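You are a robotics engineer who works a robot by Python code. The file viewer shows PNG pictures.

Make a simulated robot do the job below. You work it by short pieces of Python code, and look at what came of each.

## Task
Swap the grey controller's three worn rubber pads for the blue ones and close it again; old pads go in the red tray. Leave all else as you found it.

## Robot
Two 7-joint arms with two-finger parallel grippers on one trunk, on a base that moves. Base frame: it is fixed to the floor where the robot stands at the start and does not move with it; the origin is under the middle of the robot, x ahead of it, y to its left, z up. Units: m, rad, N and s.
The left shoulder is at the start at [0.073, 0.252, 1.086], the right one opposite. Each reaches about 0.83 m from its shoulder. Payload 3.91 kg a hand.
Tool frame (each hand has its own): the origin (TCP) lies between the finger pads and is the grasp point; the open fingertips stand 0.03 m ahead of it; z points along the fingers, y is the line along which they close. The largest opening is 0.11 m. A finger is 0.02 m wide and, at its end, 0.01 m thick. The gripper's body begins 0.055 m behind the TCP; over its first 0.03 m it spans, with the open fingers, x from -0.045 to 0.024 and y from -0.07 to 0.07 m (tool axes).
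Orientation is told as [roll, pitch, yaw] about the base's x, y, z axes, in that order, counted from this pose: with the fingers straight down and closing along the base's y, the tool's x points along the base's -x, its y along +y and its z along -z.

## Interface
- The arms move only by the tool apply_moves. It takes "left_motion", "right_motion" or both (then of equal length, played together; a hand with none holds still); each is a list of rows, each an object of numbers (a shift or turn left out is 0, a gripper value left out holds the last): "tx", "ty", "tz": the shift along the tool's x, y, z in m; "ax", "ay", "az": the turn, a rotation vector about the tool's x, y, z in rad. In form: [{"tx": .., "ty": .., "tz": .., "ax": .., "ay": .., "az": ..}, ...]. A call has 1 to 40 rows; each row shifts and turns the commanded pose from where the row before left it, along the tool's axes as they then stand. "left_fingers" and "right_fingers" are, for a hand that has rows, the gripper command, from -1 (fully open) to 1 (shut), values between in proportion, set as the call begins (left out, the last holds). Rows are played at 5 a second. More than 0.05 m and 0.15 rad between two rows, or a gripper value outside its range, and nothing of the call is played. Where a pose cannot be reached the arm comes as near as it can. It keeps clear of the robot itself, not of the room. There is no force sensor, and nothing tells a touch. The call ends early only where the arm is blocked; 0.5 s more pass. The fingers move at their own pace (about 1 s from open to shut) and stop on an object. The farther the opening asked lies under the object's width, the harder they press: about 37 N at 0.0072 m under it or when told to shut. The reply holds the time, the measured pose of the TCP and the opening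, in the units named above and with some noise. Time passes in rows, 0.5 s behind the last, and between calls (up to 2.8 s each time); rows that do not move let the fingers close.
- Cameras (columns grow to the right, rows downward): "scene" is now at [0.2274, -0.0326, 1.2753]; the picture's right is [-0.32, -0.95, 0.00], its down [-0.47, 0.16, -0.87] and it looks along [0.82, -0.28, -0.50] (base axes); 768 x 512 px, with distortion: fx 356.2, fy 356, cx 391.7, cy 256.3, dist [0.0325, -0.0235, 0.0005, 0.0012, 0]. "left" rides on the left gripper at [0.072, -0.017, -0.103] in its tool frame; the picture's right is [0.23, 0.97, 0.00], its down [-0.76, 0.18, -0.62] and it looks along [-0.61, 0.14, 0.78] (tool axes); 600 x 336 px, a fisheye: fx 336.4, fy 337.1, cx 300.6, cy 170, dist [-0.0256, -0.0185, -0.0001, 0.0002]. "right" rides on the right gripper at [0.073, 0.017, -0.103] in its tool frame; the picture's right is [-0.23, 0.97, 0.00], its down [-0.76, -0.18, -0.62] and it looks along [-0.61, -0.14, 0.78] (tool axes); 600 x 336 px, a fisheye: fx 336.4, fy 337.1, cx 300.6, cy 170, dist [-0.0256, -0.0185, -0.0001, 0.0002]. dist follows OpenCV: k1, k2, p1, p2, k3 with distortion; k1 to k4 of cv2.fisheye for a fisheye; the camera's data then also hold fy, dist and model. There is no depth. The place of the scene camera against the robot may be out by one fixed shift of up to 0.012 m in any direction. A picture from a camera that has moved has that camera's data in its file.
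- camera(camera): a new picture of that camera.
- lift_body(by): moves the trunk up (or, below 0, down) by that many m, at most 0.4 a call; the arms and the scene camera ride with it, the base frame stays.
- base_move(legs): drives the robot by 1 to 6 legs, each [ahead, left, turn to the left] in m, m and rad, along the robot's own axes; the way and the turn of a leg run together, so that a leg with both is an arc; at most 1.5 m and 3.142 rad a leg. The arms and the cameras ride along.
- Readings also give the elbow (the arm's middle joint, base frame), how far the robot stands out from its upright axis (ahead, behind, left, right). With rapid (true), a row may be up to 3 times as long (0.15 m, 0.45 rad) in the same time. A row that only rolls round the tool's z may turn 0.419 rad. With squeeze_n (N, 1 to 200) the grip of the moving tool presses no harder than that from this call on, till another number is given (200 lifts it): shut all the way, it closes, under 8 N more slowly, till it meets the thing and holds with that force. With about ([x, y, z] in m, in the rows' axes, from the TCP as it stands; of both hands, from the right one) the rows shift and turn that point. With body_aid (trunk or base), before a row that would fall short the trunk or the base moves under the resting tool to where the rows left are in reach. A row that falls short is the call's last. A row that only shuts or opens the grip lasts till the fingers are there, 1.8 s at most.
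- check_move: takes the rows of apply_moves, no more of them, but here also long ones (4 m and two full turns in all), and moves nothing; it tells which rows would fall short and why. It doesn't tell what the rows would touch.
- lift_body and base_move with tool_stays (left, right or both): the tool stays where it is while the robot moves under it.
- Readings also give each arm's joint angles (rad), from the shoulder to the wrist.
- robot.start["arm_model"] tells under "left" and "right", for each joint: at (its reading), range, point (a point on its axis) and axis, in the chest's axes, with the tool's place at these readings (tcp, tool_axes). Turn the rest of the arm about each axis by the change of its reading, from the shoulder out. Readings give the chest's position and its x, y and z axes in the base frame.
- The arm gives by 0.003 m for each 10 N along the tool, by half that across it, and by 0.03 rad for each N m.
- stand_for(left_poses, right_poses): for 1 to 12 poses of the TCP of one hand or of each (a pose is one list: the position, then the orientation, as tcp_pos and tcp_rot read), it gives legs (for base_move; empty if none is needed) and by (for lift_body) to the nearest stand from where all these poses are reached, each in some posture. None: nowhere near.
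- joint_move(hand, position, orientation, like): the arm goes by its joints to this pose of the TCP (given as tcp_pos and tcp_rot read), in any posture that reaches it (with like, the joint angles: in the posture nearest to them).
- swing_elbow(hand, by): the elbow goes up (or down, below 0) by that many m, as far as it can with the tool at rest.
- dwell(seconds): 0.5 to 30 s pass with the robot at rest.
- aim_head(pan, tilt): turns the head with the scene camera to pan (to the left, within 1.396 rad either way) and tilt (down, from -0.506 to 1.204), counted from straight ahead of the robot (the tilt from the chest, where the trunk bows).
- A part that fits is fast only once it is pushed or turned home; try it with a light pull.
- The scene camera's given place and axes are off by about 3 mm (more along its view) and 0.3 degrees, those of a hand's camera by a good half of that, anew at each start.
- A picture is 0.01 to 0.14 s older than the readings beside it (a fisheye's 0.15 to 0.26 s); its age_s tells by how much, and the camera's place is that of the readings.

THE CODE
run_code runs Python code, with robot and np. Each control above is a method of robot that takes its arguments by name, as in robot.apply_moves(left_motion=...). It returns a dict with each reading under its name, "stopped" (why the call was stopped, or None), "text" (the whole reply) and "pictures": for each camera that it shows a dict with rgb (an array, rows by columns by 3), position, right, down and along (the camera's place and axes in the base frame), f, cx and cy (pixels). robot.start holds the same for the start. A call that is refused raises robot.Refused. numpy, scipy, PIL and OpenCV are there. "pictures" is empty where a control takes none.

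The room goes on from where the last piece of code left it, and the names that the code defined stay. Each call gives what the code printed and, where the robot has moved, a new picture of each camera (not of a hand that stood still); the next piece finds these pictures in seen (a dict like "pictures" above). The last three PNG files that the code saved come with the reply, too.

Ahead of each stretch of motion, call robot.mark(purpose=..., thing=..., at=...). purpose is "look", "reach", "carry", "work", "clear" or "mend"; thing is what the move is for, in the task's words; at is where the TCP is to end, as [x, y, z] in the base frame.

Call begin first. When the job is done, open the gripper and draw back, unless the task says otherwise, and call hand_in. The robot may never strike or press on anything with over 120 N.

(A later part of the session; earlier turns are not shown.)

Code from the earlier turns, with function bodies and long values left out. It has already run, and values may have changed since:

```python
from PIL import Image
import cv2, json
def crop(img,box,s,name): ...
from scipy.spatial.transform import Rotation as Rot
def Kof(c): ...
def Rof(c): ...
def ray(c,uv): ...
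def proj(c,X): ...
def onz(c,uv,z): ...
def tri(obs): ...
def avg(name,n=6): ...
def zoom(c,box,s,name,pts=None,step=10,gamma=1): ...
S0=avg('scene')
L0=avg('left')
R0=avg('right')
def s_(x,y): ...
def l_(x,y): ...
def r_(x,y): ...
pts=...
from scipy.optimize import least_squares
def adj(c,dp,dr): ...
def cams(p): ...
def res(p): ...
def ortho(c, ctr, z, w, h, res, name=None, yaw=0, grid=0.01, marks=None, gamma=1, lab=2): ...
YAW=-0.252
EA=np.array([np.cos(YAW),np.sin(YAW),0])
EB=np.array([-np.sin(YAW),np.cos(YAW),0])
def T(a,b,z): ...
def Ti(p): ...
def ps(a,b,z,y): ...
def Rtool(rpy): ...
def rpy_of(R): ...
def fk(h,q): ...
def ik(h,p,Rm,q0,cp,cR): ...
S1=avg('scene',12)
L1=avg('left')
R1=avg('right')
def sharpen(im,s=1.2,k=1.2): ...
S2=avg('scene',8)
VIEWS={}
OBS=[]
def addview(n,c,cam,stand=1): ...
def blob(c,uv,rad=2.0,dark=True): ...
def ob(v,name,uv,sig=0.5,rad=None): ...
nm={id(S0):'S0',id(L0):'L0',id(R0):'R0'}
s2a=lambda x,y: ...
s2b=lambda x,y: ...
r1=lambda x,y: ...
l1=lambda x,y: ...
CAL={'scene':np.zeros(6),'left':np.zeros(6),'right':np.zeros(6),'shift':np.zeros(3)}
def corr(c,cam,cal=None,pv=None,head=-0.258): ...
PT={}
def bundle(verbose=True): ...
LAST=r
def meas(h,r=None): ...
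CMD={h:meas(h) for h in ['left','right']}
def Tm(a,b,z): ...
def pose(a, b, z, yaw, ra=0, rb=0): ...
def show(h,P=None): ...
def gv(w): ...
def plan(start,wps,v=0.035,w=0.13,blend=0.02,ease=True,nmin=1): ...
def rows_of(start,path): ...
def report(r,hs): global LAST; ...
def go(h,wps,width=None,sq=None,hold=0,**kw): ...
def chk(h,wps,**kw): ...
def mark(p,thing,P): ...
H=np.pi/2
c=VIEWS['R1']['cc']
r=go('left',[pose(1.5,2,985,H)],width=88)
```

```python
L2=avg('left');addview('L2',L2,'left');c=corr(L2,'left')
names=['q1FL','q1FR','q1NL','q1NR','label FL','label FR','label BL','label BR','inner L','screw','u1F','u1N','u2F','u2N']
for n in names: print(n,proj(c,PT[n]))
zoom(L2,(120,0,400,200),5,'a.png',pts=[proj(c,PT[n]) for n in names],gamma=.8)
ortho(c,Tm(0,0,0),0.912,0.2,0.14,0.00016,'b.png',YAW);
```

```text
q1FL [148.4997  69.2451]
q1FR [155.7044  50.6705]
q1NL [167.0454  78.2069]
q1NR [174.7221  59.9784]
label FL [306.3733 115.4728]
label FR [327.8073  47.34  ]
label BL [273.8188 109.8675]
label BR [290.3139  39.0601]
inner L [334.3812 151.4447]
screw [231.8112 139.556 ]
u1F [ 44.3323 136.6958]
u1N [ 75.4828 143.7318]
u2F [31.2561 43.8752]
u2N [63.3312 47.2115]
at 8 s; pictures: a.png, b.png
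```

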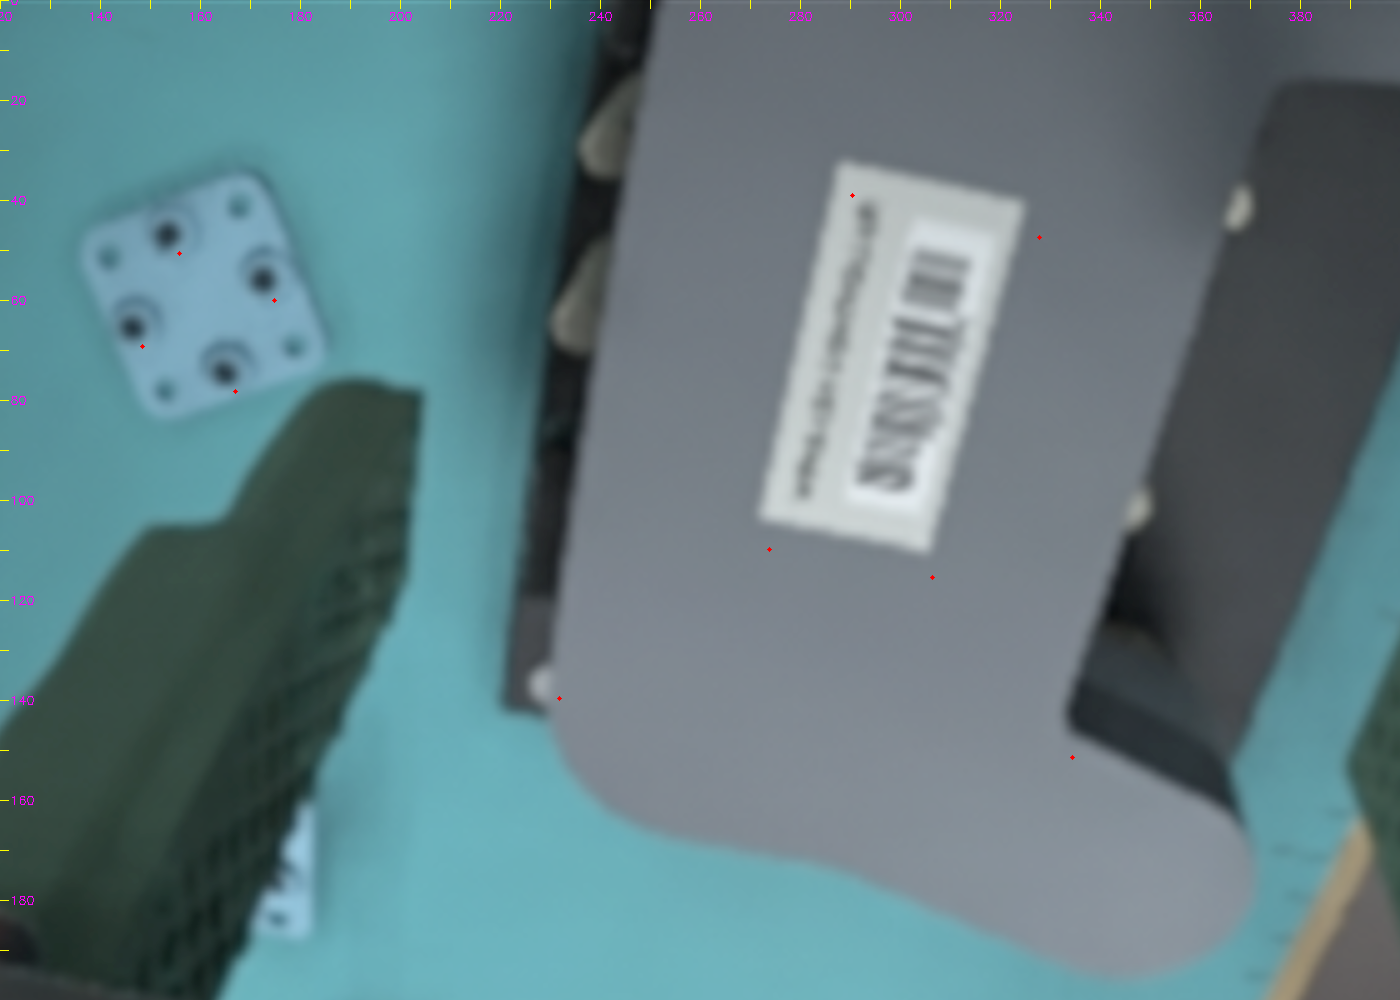

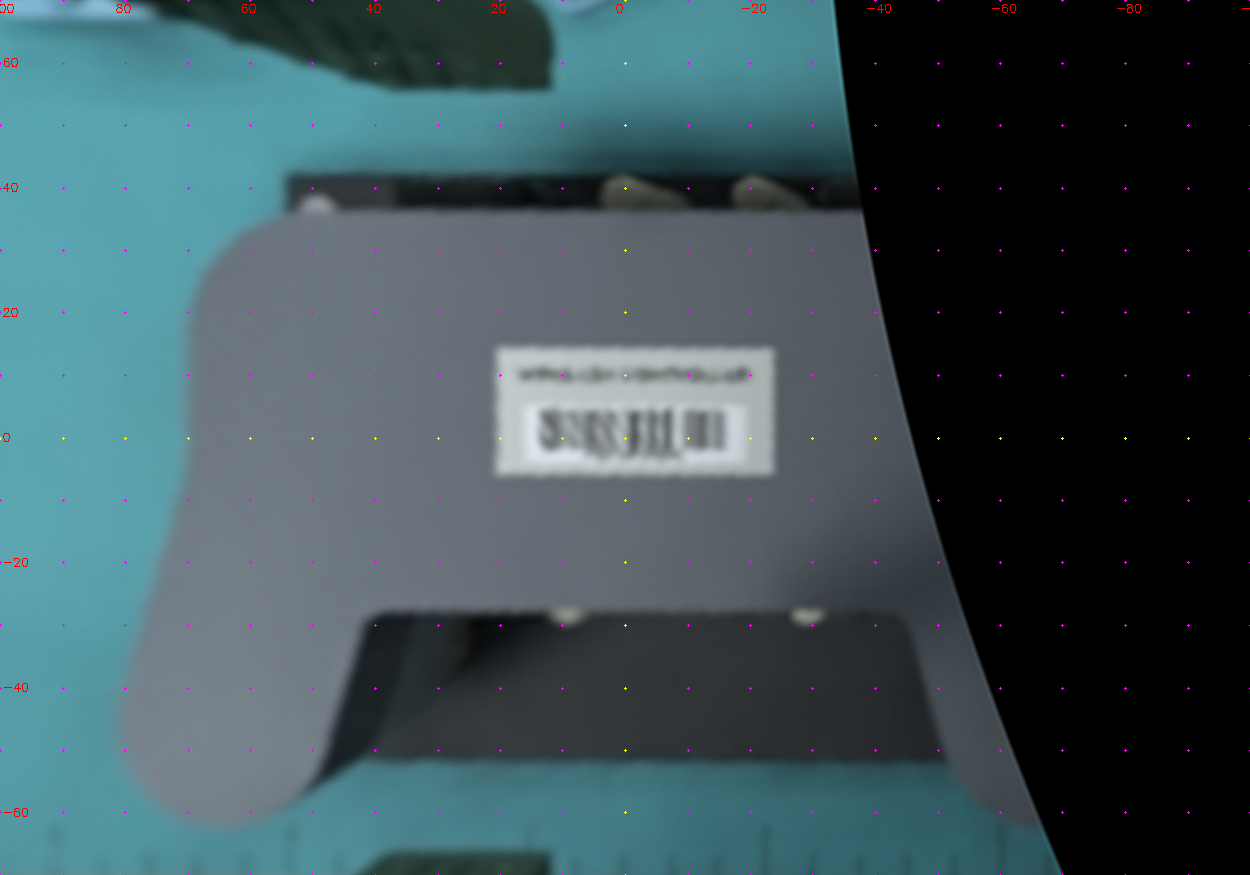

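```python
z_=lambda x,y:(120+x/5,y/5)
for k,a_ in [('q1FL',(133,327)),('q1FR',(168,234)),('q1NL',(225,372)),('q1NR',(263,279))]: ob('L2',k,z_(*a_),rad=2.8)
for k,a_ in [('label FL',(930,552)),('label FR',(1026,201)),('label BL',(759,518)),('label BR',(838,160)),('plate BL',(502,710))]: ob('L2',k,z_(*a_),.5)
bundle(['label','q1','inner','plate'])
c=VIEWS['L2']['cc'];zt=np.mean([PT[k][2] for k in PT if k.startswith('label')]);print(zt)
for p in [(657,10),(598,380),(556,640),(1225,240),(1160,430),(1080,660)]: print(np.round(Ti(onz(c,z_(*p),zt))*1000,1))
ortho(c,Tm(0,0,0),zt,0.2,0.14,0.00016,'b.png',YAW);
```

```text
{'scene': array([-0.4, -0.9,  0.4, -4.2, -0.4,  3.4]), 'left': array([-0.1,  0.5,  2.6,  0.3, -1.1,  3.6]), 'right': array([-1.2,  1.4,  1.3, -5. ,  0.5, -3.9]), 'shift': array([ 4.3,  5.1, -0.9])} [ 0.1 -0.4  1.1] cost 24.29574265589916 104
sd [1.9 1.7 1.5 2.6 2.5 1.6 0.6 0.8 1.1 1.9 1.9 1.6 1.  1.  1.2 1.9 1.8 1.6 1.7 2.1 2.2]
inner L [-28.7  44.5 911.2] [1.  0.8 2. ] S0:0.5 L0:0.6 S2:0.1
inner R [-28.3 -41.7 910.3] [0.6 0.6 1.5] S0:0.3 L0:0.8 S2:0.2 R1:0.2
label BL [ 14.8  23.2 911.1] [0.5 0.5 1.4] S0:0.3 L0:0.3 S2:0.3 L2:0.2
label BR [ 14.6 -21.3 911. ] [0.5 0.5 1.4] S0:0.2 L0:0.1 S2:0.4 R1:0.3 L2:0.2
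label FL [ -5.8  23.4 910.8] [0.5 0.6 1.4] S0:0.5 L0:0.3 S2:0.3 L2:0.3
label FR [ -5.9 -21.3 910.7] [0.5 0.5 1.4] S0:0.3 L0:0.5 S2:0.3 R1:0.3 L2:0.2
plate BL [ 49.2  93.7 859.5] [0.6 0.7 1.6] S0:0.3 L0:0.3 S2:0.3 L2:0.1
plate FL [-70.9  94.4 857.1] [0.9 0.8 2.1] S0:0.2 L0:0.2 S2:0.2
plate FR [-71.9 -91.8 856.8] [0.8 0.7 1.8] S0:0.4 L0:0.3 R0:0.9 S2:0.4
q1FL [115.4  35.2 859. ] [0.4 0.4 1.6] S2:0.1 L1:0.1 R1:0.0 L2:0.0
q1FR [109.9  19.1 859. ] [0.4 0.4 1.6] S2:0.1 L1:0.2 R1:0.2 L2:0.1
q1NL [ 99.3  40.7 859.2] [0.4 0.4 1.5] S2:0.1 L1:0.0 R1:0.1 L2:0.1
q1NR [ 93.8  24.7 859. ] [0.4 0.4 1.5] S2:0.0 L1:0.1 R1:0.0 L2:0.0
0.9109012974876081
[ 36.6 -34.2 910.9]
[ 35.9   9.4 910.9]
[ 36.4  45.  910.9]
[-28.  -22.7 910.9]
[-27.8   1.4 910.9]
[-27.5  33.7 910.9]
at 8 s; pictures: b.png
```

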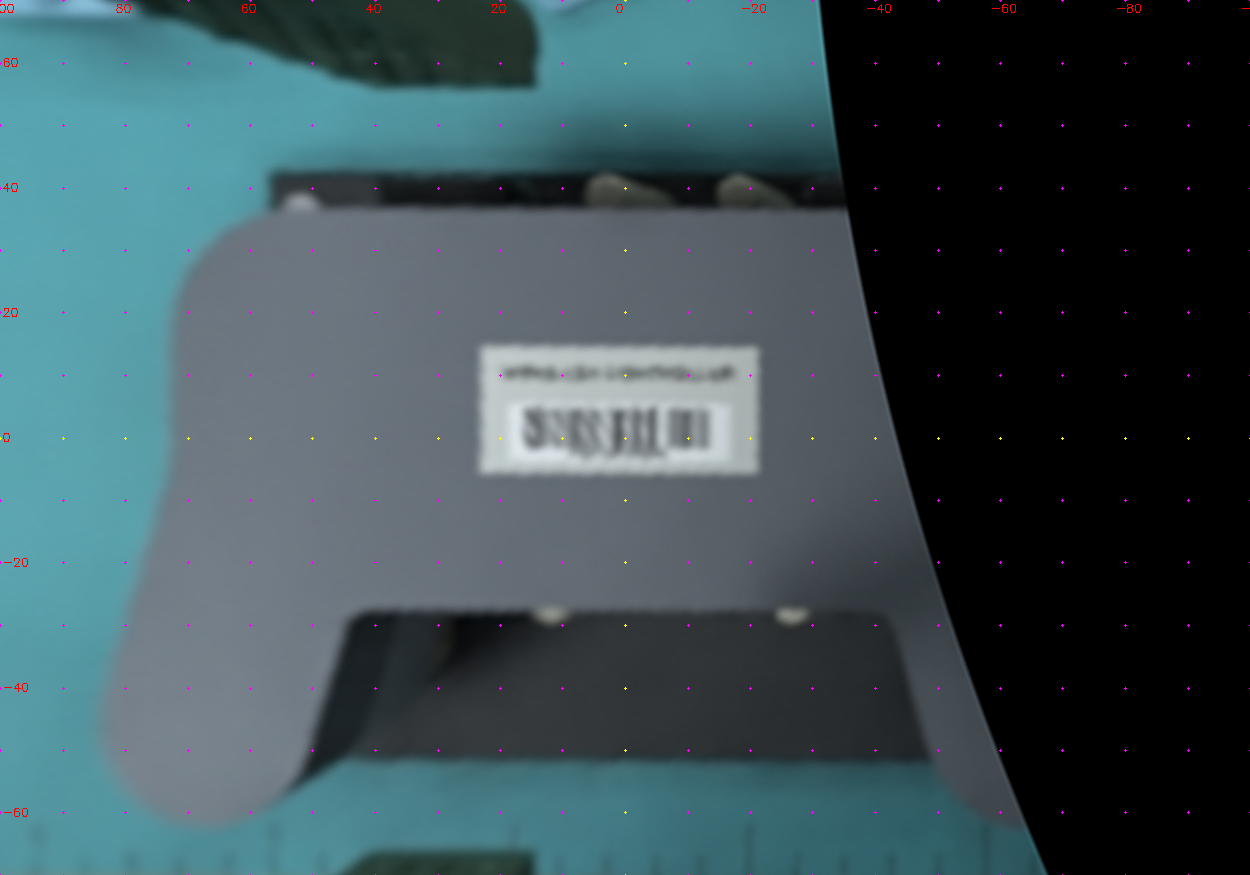

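```python
mark('reach','back shell',pose(4.4,1,929.5,H))
r=go('left',[pose(5.0,2,960,H+.002),pose(5.0,2,930,H+.002)],v=0.025)
L3=avg('left');S3=avg('scene')
zoom(L3,(100,0,500,250),3.4,'a.png',gamma=.8,step=20)
zoom(S3,(300,210,520,370),6,'b.png',gamma=.8)
```

```text
t9.2 left [  5.    0.5 929.6] rpy [0.002 0.001 1.579] err [ 0.  -1.5 -0.4] [-0.001  0.002  0.006] w 87.9
at 9 s; pictures: scene, left, a.png, b.png
```

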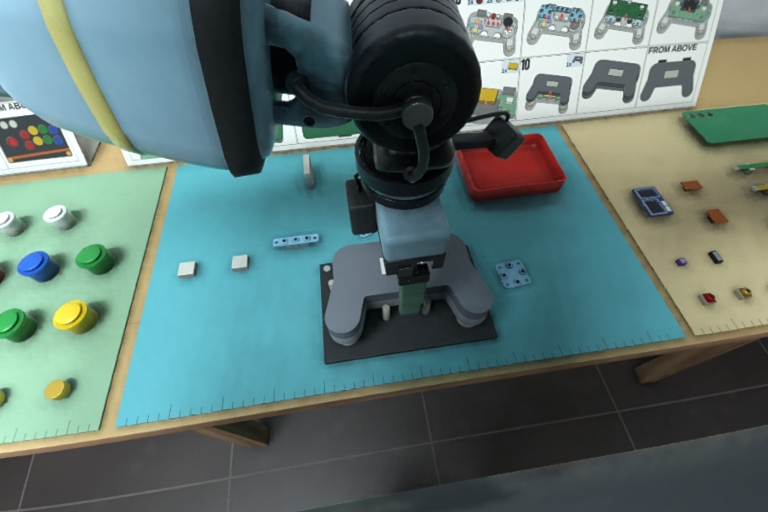

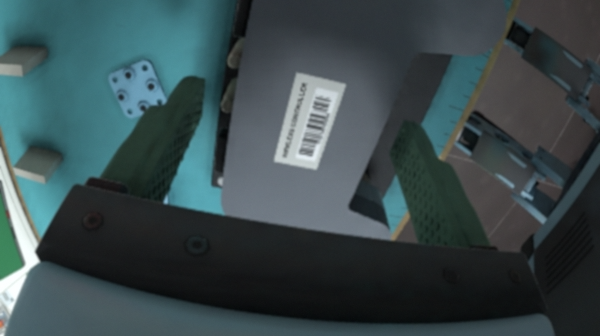

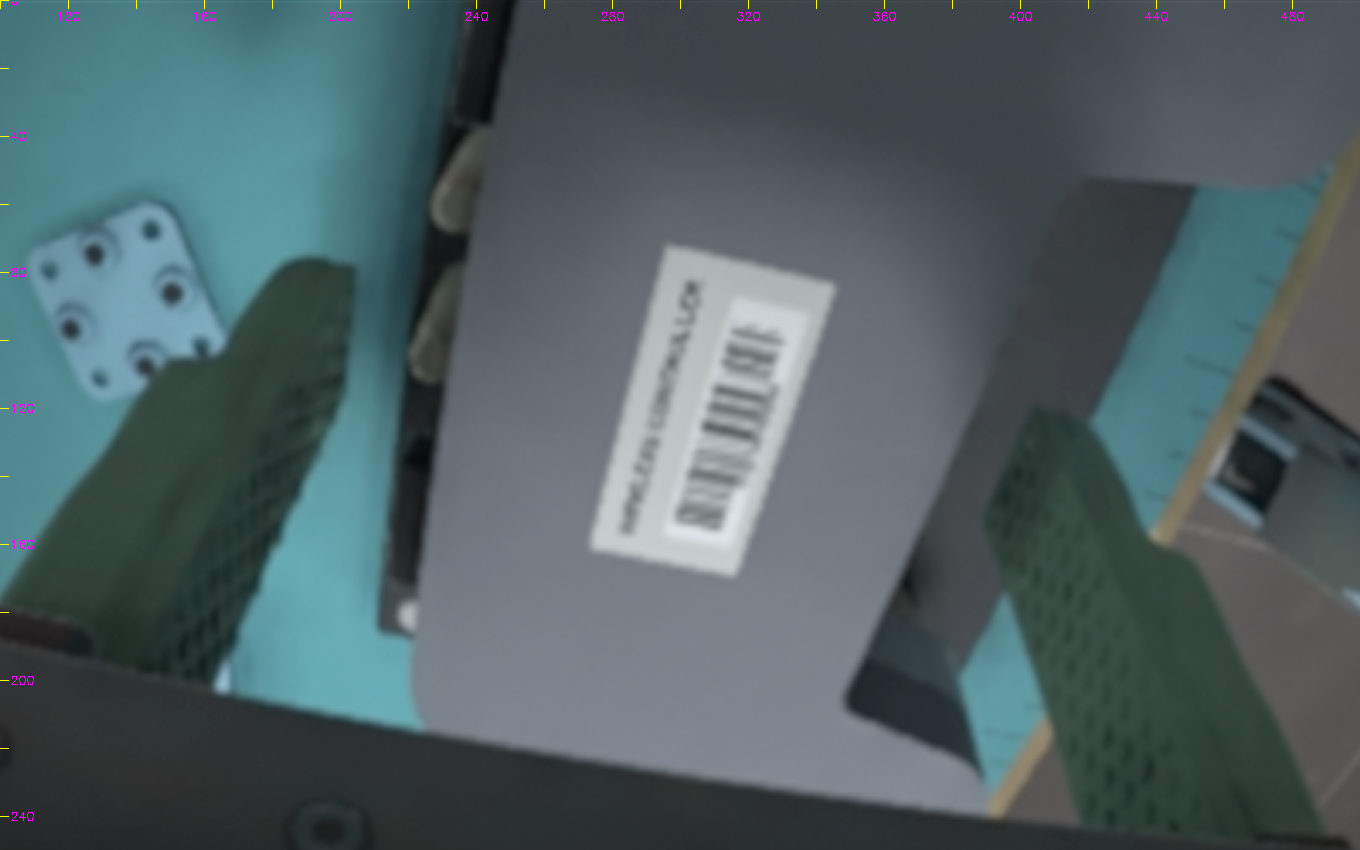

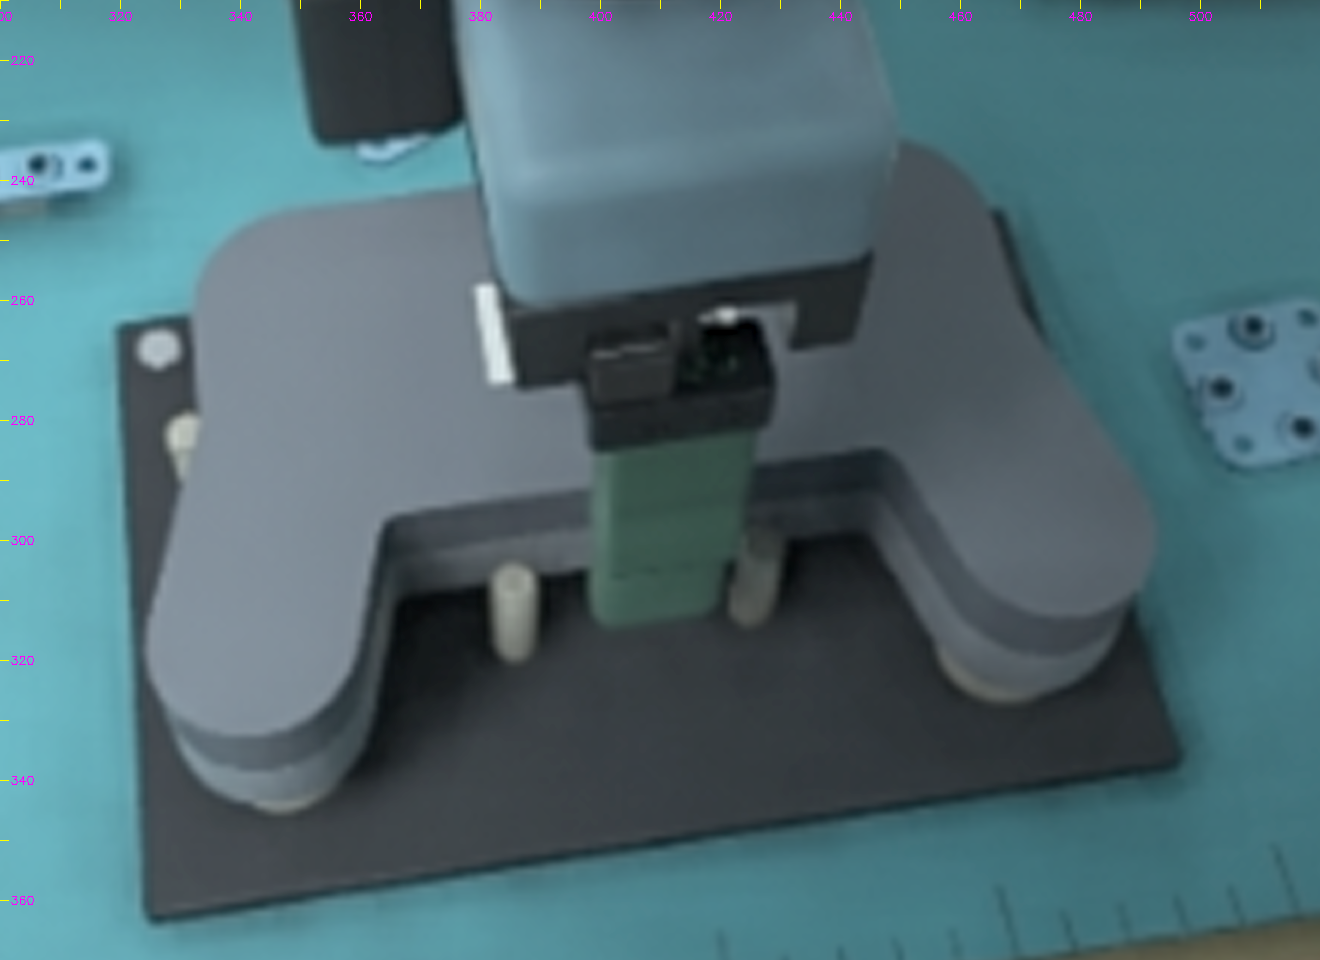

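```python
addview('L3',L3,'left');z_=lambda x,y:(100+x/3.4,y/3.4)
for k,a_ in [('q1FL',(71,329)),('q1FR',(95,254)),('q1NR',(173,293))]: ob('L3',k,z_(*a_),rad=3.2)
for k,a_ in [('label FL',(736,578)),('label FR',(837,285)),('label BL',(589,548)),('label BR',(666,243)),('plate BL',(378,631))]: ob('L3',k,z_(*a_),.5)
bundle(['label','q1','inner','plate'])
c=VIEWS['L3']['cc'];zt=np.mean([PT[k][2] for k in PT if k.startswith('label')]);print(zt)
ortho(c,Tm(0,0,0),zt,0.14,0.11,0.00012,'b.png',YAW,gamma=.7);
p,R=meas('left')
tips=[p+R@np.array([x,y,0.03]) for x in (-.01,.01) for y in (-.044,.044)]
zoom(L3,(150,50,450,200),4,'a.png',pts=[proj(c,t) for t in tips],gamma=.6)
print(robot.camera(camera='left').keys())
```

```text
{'scene': array([-0.5, -1. ,  1. , -5.9, -0.4,  3.2]), 'left': array([-0.6,  1. ,  2.4,  2.3,  0.8,  4.5]), 'right': array([-1.9,  0.7,  1.2, -4. , -2.1, -4.1]), 'shift': array([ 3.1,  5.1, -0.1])} [-0.8  0.2  1.7] cost 55.22023987600727 120
sd [1.9 1.7 1.5 2.5 2.5 1.6 0.6 0.8 1.1 1.9 1.8 1.6 0.9 0.9 1.2 1.9 1.8 1.6 1.7 2.1 2.2]
inner L [-29.3  44.5 909.8] [1.  0.8 2. ] S0:0.5 L0:0.7 S2:0.2
inner R [-28.7 -42.1 908.6] [0.6 0.6 1.4] S0:0.3 L0:0.8 S2:0.3 R1:0.2
label BL [ 14.3  23.1 909.5] [0.4 0.5 1.3] S0:0.3 L0:0.4 S2:0.3 L2:0.2 L3:0.3
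label BR [ 14.  -21.6 909.6] [0.4 0.4 1.3] S0:0.2 L0:0.3 S2:0.3 R1:0.2 L2:0.7 L3:0.5
label FL [ -6.3  23.4 909.4] [0.5 0.5 1.3] S0:0.5 L0:0.4 S2:0.2 L2:0.4 L3:0.1
label FR [ -6.5 -21.4 909.4] [0.5 0.5 1.3] S0:0.4 L0:0.5 S2:0.4 R1:0.1 L2:0.7 L3:0.5
plate BL [ 49.3  94.  856.9] [0.5 0.6 1.5] S0:0.2 L0:0.2 S2:0.2 L2:0.5 L3:0.3
plate FL [-71.9  94.6 855.6] [0.9 0.7 2. ] S0:0.2 L0:0.2 S2:0.2
plate FR [-72.7 -92.5 855. ] [0.8 0.7 1.7] S0:0.5 L0:0.2 R0:0.9 S2:0.4
q1FL [116.   35.1 856.1] [0.4 0.4 1.4] S2:0.1 L1:0.0 R1:0.1 L2:0.3 L3:0.3
q1FR [110.5  18.9 856.1] [0.4 0.4 1.4] S2:0.1 L1:0.2 R1:0.0 L2:0.4 L3:0.3
q1NL [ 99.6  40.7 856.6] [0.4 0.4 1.4] S2:0.1 L1:0.1 R1:0.2 L2:0.1
q1NR [ 94.2  24.5 856.2] [0.4 0.4 1.4] S2:0.1 L1:0.1 R1:0.1 L2:0.3 L3:0.3
0.9094729904058695
dict_keys(['stopped', 'text', 'taken', 'pictures'])
at 9 s; pictures: b.png, a.png
```

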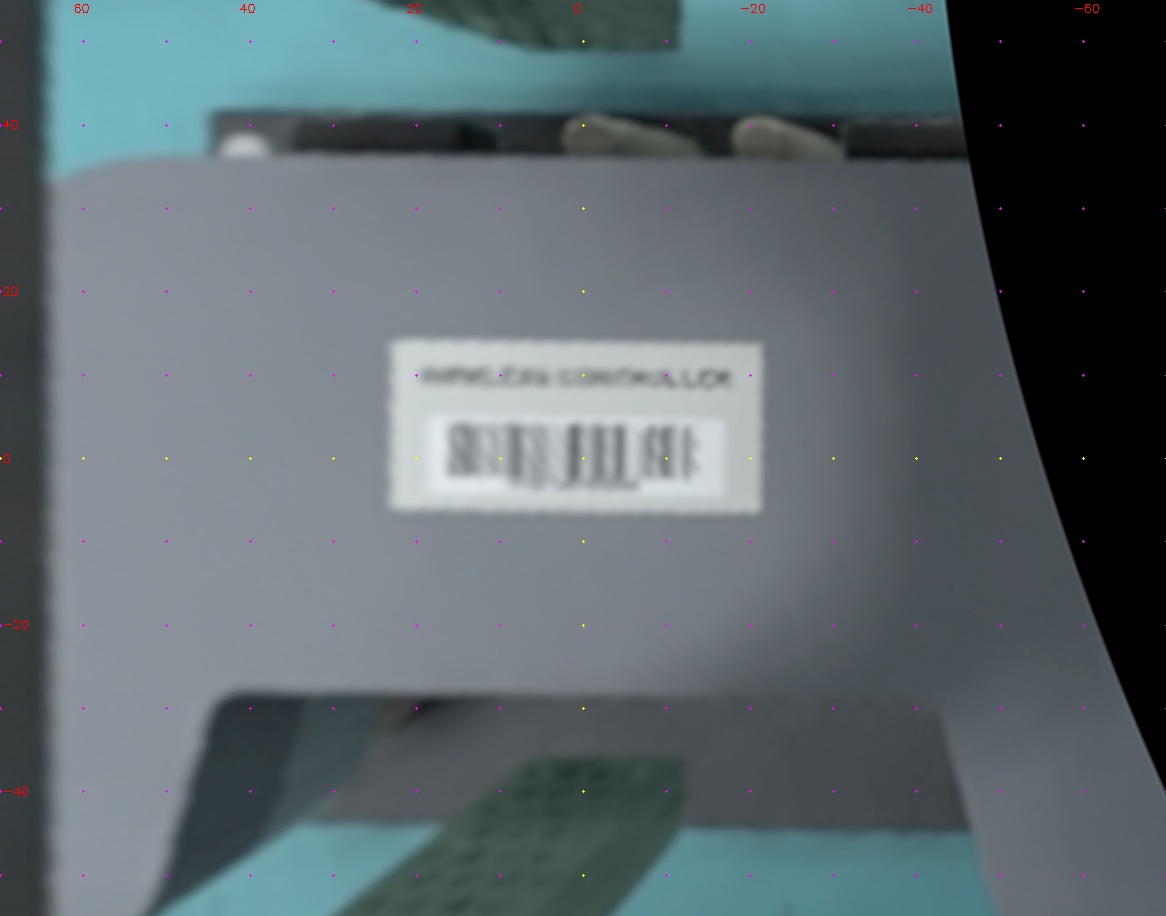

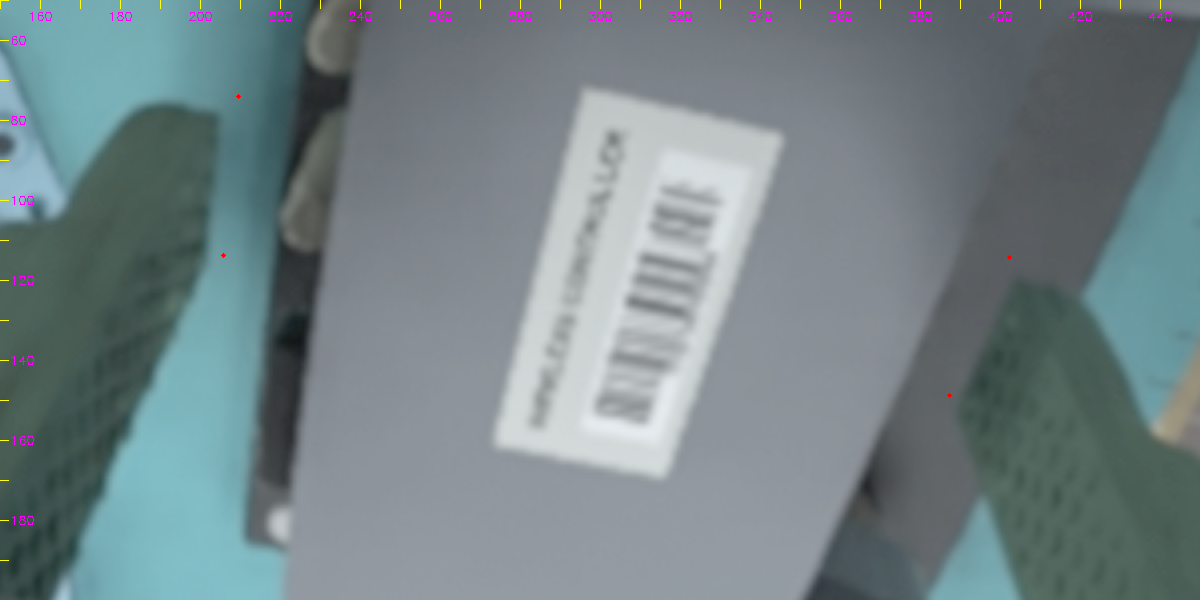

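```python
MOUNT={}
for h,c in (('left',L0),('right',R0)):
    p,R=meas(h,robot.start);MOUNT[h]=(R.T@(c['position']-p),Rof(c)@R);print(h,MOUNT[h])
def tool_of(c,h):
    R=Rof(c).T@MOUNT[h][1];return c['position']-R@MOUNT[h][0],R
for n in ['L1','L2','L3']: print(n,show('left',tool_of(VIEWS[n]['c'],'left')))
for i in range(4):
    x=robot.camera(camera='left');c=x['pictures']['left'];print(show('left',tool_of(c,'left')),c['age_s'],x['taken'],blob(c,(100+95/3.4,254/3.4),3.2))
print(blob(L3,(100+95/3.4,254/3.4),3.2))
print(x['text'])
```

```text
left (array([ 0.0721, -0.0177, -0.1035]), array([[ 0.2263,  0.9741,  0.0005],
       [-0.7613,  0.1772, -0.6237],
       [-0.6076,  0.1407,  0.7816]]))
right (array([ 0.072 ,  0.019 , -0.1023]), array([[-0.2272,  0.9739, -0.0005],
       [-0.7617, -0.178 , -0.6229],
       [-0.6068, -0.1411,  0.7823]]))
L1 left [  88.7   85.6 1102.6] rpy [-0.001  0.002 -0.006]
L2 left [  1.3   1.3 984.7] rpy [ 0.    -0.001  1.573]
L3 left [  4.9  -0.2 928.8] rpy [-0.001  0.002  1.578]
left [  4.9  -0.2 928.8] rpy [-0.001  0.002  1.578] 0.212  [127.6659  74.7415]
left [  4.9  -0.2 928.8] rpy [-0.001  0.002  1.578] 0.212  [127.6633  74.7422]
left [  4.9  -0.2 928.8] rpy [-0.001  0.002  1.578] 0.212  [127.6859  74.7361]
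left [  4.9  -0.2 928.8] rpy [-0.001  0.002  1.578] 0.212  [127.6542  74.723 ]
[127.6546  74.7325]
taken
at 9 s; pictures: none, as the robot has not moved
```

```python
LOG=[]
mark('reach','back shell',pose(4,1,929.5,H))
r=go('left',[pose(3.9,2,930,H-.006)],width=0,sq=25,hold=4)
G_SHELL=CMD['left'];G_SHELL_meas=meas('left');L4=avg('left');print(show('left',tool_of(L4,'left')))
mark('work','back shell',pose(4,1,934,H))
r=go('left',[pose(3.9,2,934,H-.006)],nmin=3)
L5=avg('left');print(show('left',tool_of(L5,'left')));S4=avg('scene')
zoom(S4,(300,210,520,370),6,'b.png',gamma=.8)
zoom(np.vstack([L4['rgb'][:250],L5['rgb'][:250]]),(100,0,500,500),2.4,'a.png',gamma=.7,step=20)
```

```text
t10.6 left [  4.2   1.7 929.4] rpy [-0.001 -0.002  1.565] err [ 0.3 -0.3 -0.6] [ 0.002 -0.001  0.   ] w 63.3
left [  5.2   1.3 928.8] rpy [-0.002  0.     1.567]
t11.4 left [  4.    2.7 932.2] rpy [-0.003 -0.002  1.565] err [ 0.1  0.7 -1.8] [ 0.002 -0.003  0.   ] w 63.3
left [  3.3   1.2 932.3] rpy [-0.001  0.     1.567]
at 11 s; pictures: scene, left, b.png, a.png
```

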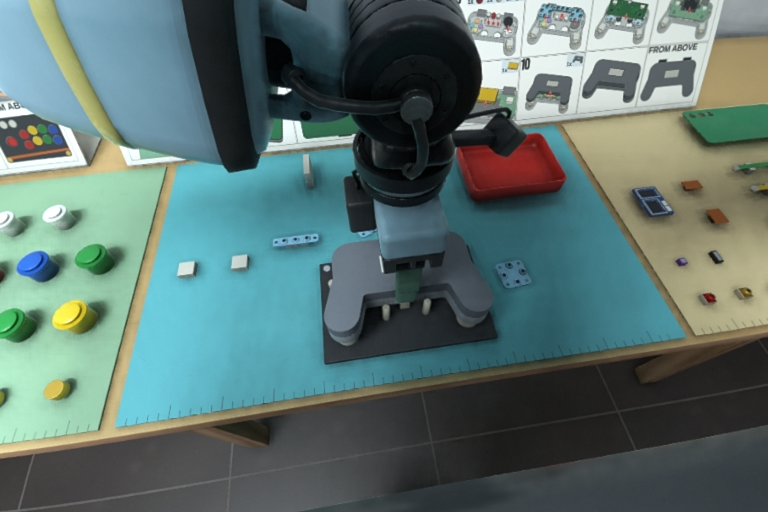

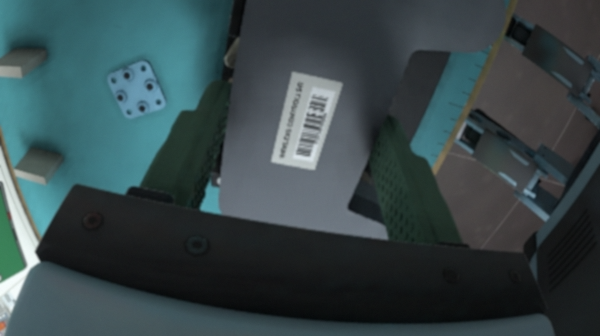

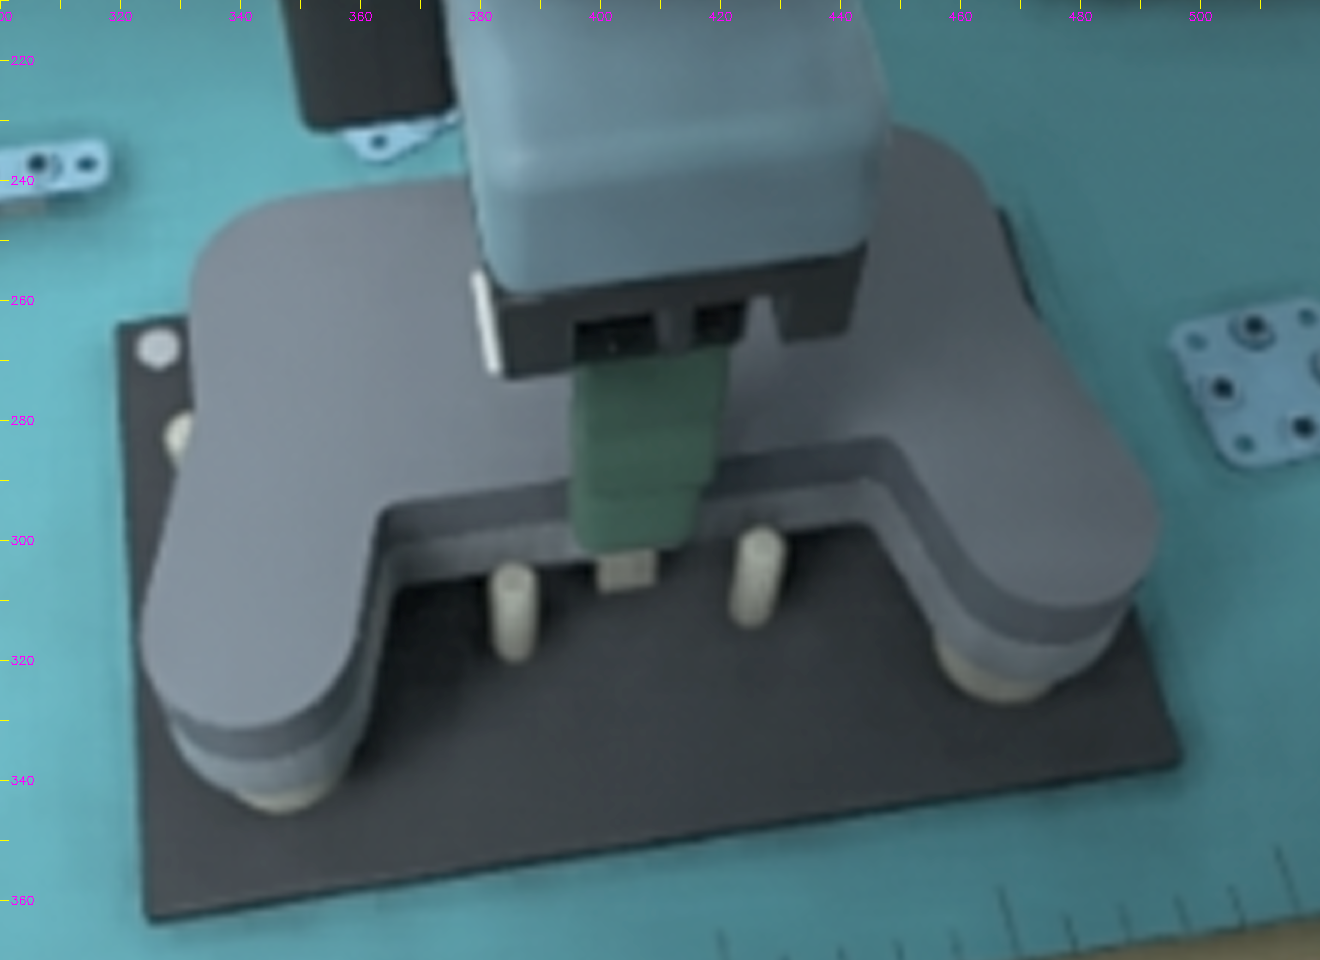

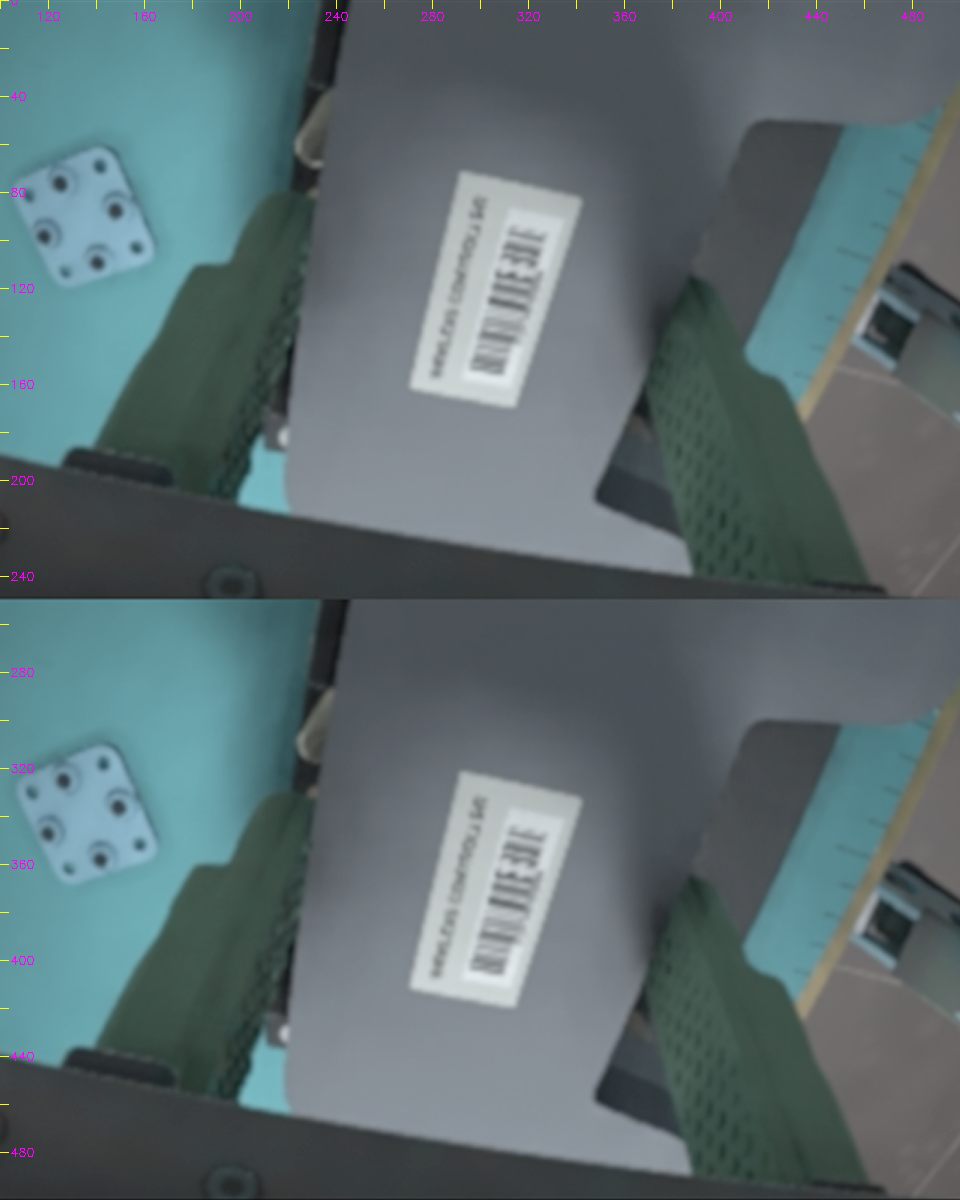

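```python
def side(cs,box,s,name,gamma=.8):
    ims=[]
    for c in cs:
        zoom(c,box,s,'t.tmp.png',gamma=gamma);ims.append(np.array(Image.open('t.tmp.png')))
    import os;os.remove('t.tmp.png')
    Image.fromarray(np.hstack(ims) if ims[0].shape[0]>ims[0].shape[1]*.7 else np.vstack(ims)).save(name)
side([S3,S4],(440,270,500,335),11,'a.png')
for (x,y0,y1) in [(345,328,348),(470,306,330),(435,282,303)]:
    for c in (S3,S4): print(x,c['rgb'][y0:y1,x-1:x+2].mean((1,2)).round().astype(int))
cS=VIEWS['S2']['cc']
print('left peg',Ti(tri([(VIEWS['S0']['cc'],(280+533/4,250+352/4)),(VIEWS['L0']['cc'],(450/5,495/5)),(cS,(331,282.5))])[0]))
print('left peg foot',Ti(onz(VIEWS['L0']['cc'],(492/5,448/5),.856)),'right peg foot',Ti(onz(VIEWS['R1']['cc'],r1(548,518),.856)))
print('front pegs',Ti(tri([(VIEWS['S0']['cc'],(280+694/4,250+417/4)),(VIEWS['L0']['cc'],(299/5,294/5)),(cS,(385.7,306.7))])[0]))
```

```text
345 [123 123 123 123 103  76  74  74  74  74  82 106 108 105 102 101 114  83  50  48]
345 [125 126 112  81  70  71  72  73  77  97 105 104 103  99  99 115 119  84  50  49]
470 [81 81 81 81 81 73 59 56 55 55 54 53 55 67 74 73 71 67 66 68 65 43 29 29]
470 [80 79 79 74 62 57 56 56 55 54 55 67 78 76 75 73 70 67 73 73 67 43 30 30]
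435 [60 59 59 57 44 26 24 25 25 24 24 30 34 33 31 29 28 23 11  8 10]
435 [52 52 47 40 39 39 39 38 38 46 59 61 60 59 60 55 31 10  9 11 14]
left peg [0.0062 0.0786 0.8858]
left peg foot [0.0097 0.0754 0.856 ] right peg foot [ 0.0071 -0.0743  0.856 ]
front pegs [-0.0325  0.0237  0.8865]
at 11 s; pictures: a.png
```

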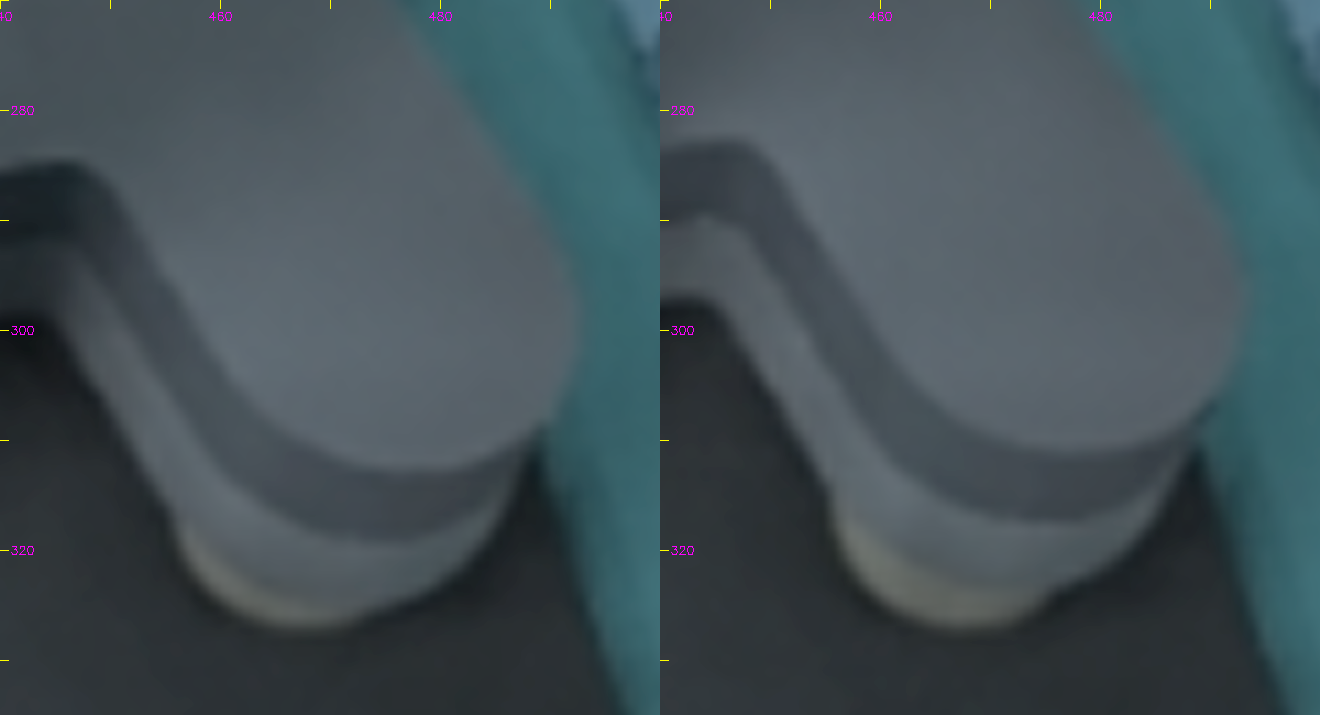

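```python
def slant(tip,az,el,flip=False):
    # tip: table mm; az: heading of the fingers in the table frame; el: angle below the horizontal
    hd=np.cos(az)*EA+np.sin(az)*EB;z=hd*np.cos(el)+np.array([0,0,-np.sin(el)])
    x=-hd*np.sin(el)+np.array([0,0,-np.cos(el)])
    if flip:x=-x
    R=np.c_[x,np.cross(z,x),z];return Tm(*tip)-0.03*z,R
cpos=np.array(LAST['chest position']);cax=np.array(LAST['chest axes']);print(Ti(cpos))
qR=np.array([2.09,0.41,-1.45,2.05,1.61,-1.68,0.07])
for el in (30,45,55):
  for fl in (False,True):
    P_=slant((-40,-63,878),0.267,np.radians(el),fl)
    for q0 in (np.array(LAST['right_joint angles']),qR):
        q,e,mg=ik('right',P_[0],P_[1],q0,cpos,cax);print(el,fl,np.round(q,2),round(e,2),round(mg,2))
    print(robot.stand_for(right_poses=[list(P_[0])+list(rpy_of(P_[1]))],left_poses=[list(G_SHELL[0])+list(rpy_of(G_SHELL[1]))])['text'].replace('\n',' '))
P_=slant((-40,-63,878),0.267,np.radians(45),True)
print(robot.check_move(right_motion=rows_of(CMD['right'],[P_]))['text'])
P_=slant((-5,-73,884),H,np.radians(45),False)
print(robot.check_move(right_motion=rows_of(CMD['right'],[P_]))['text'])
```

```text
[-0.3442  0.0476  1.096 ]
30 False [-1.15  2.57  1.    2.51 -0.06 -1.61  1.91] 9.02 0.0
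30 False [ 1.29  0.44 -1.63  2.51 -0.44 -2.01  1.29] 7.64 0.0
legs: [] by: 0.1
30 True [-0.09 -0.34 -0.66  2.51  2.42  0.89 -0.07] 7.64 0.0
30 True [ 2.43 -0.21 -2.44  2.51  0.58 -1.89 -0.36] 7.64 0.0
legs: [] by: 0.1
45 False [-1.15  2.57  1.51  2.51  0.82 -1.68  1.65] 6.65 0.0
45 False [ 1.99  0.47 -1.66  2.51  0.79 -1.81  1.74] 6.48 0.0
legs: [[-0.075, -0.075, 0.0]] by: 0.0
45 True [-0.37  2.57  0.34  2.51  2.86  0.64  2.59] 11.32 0.0
45 True [ 2.1   0.46 -1.75  2.51  0.83 -1.73 -1.32] 6.47 0.0
legs: [[-0.075, -0.075, 0.0]] by: 0.0
55 False [-1.11  2.57  1.57  2.51  1.02 -1.69  1.64] 4.34 0.0
55 False [ 1.84  0.55 -1.41  2.51  0.96 -1.84  1.56] 4.33 0.0
legs: [] by: 0.1
55 True [-0.17  2.57  0.27  2.51  2.86  0.33  2.74] 11.08 0.0
55 True [ 2.04  0.56 -1.59  2.51  1.02 -1.69 -1.48] 4.33 0.0
legs: [] by: 0.1
right hand would fall short: row 1 (row 1: joint 4 at its end (1 is at the shoulder); short by 0.18 m and 1.676 rad; the last pose is in reach with the trunk moved by 0.15 m; with body_aid the robot looks for a place from which the rows are in reach)
every row is in reach
at 11 s; pictures: scene
```

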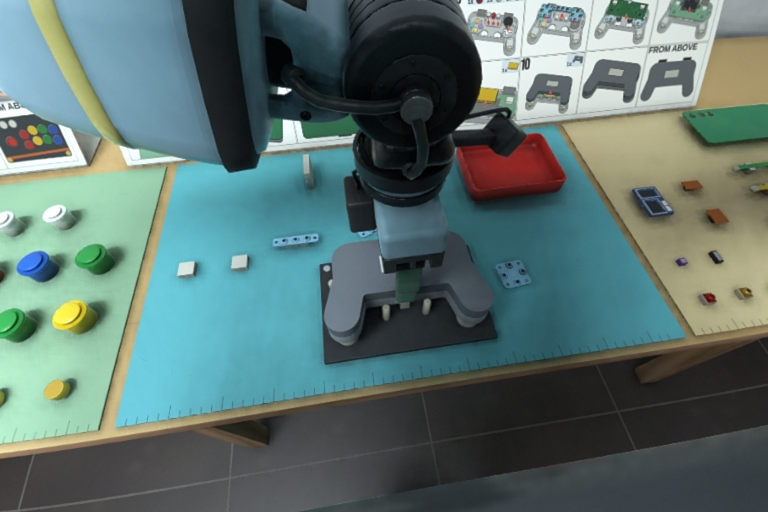

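```python
AZ=H+0.267;EL=np.radians(40);nrm=np.array([np.cos(AZ),np.sin(AZ)])
wall=np.array([-18,-74.6])
def brace(gap,z=879,shift=(0,0)):
    xy=wall-nrm*(5.8+gap)+np.array(shift);return slant((xy[0],xy[1],z),AZ,EL)
q_now=np.array(LAST['right_joint angles'])
for g,z in [(60,940),(0,879)]:
    P_=brace(g,z)
    for q0 in (q_now,qR,np.array([1.6,1.0,-1.3,2.3,2,-1.2,0])):
        q,e,mg=ik('right',P_[0],P_[1],q0,cpos,cax);print(g,np.round(q,2),round(e,2),round(mg,2),Ti(cax.T@fk('right',q)[2]+cpos))
P_=brace(60,940);q1,_,_=ik('right',P_[0],P_[1],qR,cpos,cax)
for u in np.linspace(0,1,9):
    p,R,el=fk('right',q_now+(q1-q_now)*u);print(np.round(Ti(cax.T@(p+R[:,2]*.03)+cpos)*1000),np.round(Ti(cax.T@el+cpos)*1000))
```

```text
60 [-0.55  1.99  0.98  2.05  2.55 -1.01 -1.38] 0.0 0.31 [-0.1835 -0.4997  1.1443]
60 [ 1.57  1.14 -0.93  2.05  2.18 -1.32 -1.04] 0.0 0.47 [-0.1846 -0.4984  1.0186]
60 [ 1.55  1.14 -0.91  2.05  2.17 -1.33 -1.03] 0.0 0.47 [-0.1844 -0.4975  1.0153]
0 [-0.74  2.11  1.    2.12  2.44 -0.76 -1.33] 0.0 0.39 [-0.1414 -0.4782  1.1261]
0 [ 1.47  1.04 -1.02  2.12  1.99 -1.16 -0.96] 0.0 0.39 [-0.1674 -0.4789  0.9843]
0 [ 1.47  1.03 -1.02  2.12  1.98 -1.16 -0.96] 0.0 0.39 [-0.1675 -0.4787  0.9834]
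[ -75. -331. 1035.] [-323. -511. 1218.]
[ -69. -328. 1018.] [-327. -524. 1184.]
[ -60. -318. 1001.] [-324. -533. 1149.]
[ -49. -301.  985.] [-314. -537. 1116.]
[ -36. -278.  971.] [-297. -537. 1086.]
[ -24. -249.  960.] [-275. -533. 1060.]
[ -13. -215.  952.] [-248. -525. 1040.]
[  -5. -177.  945.] [-217. -514. 1026.]
[  -1. -138.  940.] [-185. -498. 1019.]
at 11 s; pictures: none, as the robot has not moved
```

```python
mark('work','grey controller',G_SHELL)
r=go('left',[G_SHELL],nmin=2)
mark('reach','grey controller, lower shell',brace(0))
P_=brace(60,940)
r=robot.joint_move(hand='right',position=[float(x) for x in P_[0]],orientation=[float(x) for x in rpy_of(P_[1])],like=[float(x) for x in q1]);CMD['right']=P_;report(r,['right'])
print(r['right_joint angles'])
r=go('right',[brace(25,886),brace(8,879)],width=0,v=0.016)
R2=avg('right');S5=avg('scene')
zoom(R2,(150,0,450,220),4.5,'a.png',gamma=.7)
```

```text
t12.2 left [  4.    1.1 929.1] rpy [-0.001  0.     1.565] err [ 0.1 -0.9 -0.9] [-0.    -0.001  0.   ] w 63.3
t15.1 right [   6.2 -160.9  959.6] rpy [ 0.002 -0.867  1.836] err [ 0.8 -0.7  0.3] [-0.006 -0.    -0.   ] w 109.9
[1.541, 1.136, -0.908, 2.044, 2.171, -1.332, -1.035]
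t16.8 right [  -7.6 -109.3  897.3] rpy [ 0.004 -0.872  1.834] err [ 0.7  0.7 -1. ] [-0.001  0.002 -0.001] w 0.1
at 17 s; pictures: scene, right, left, a.png
```

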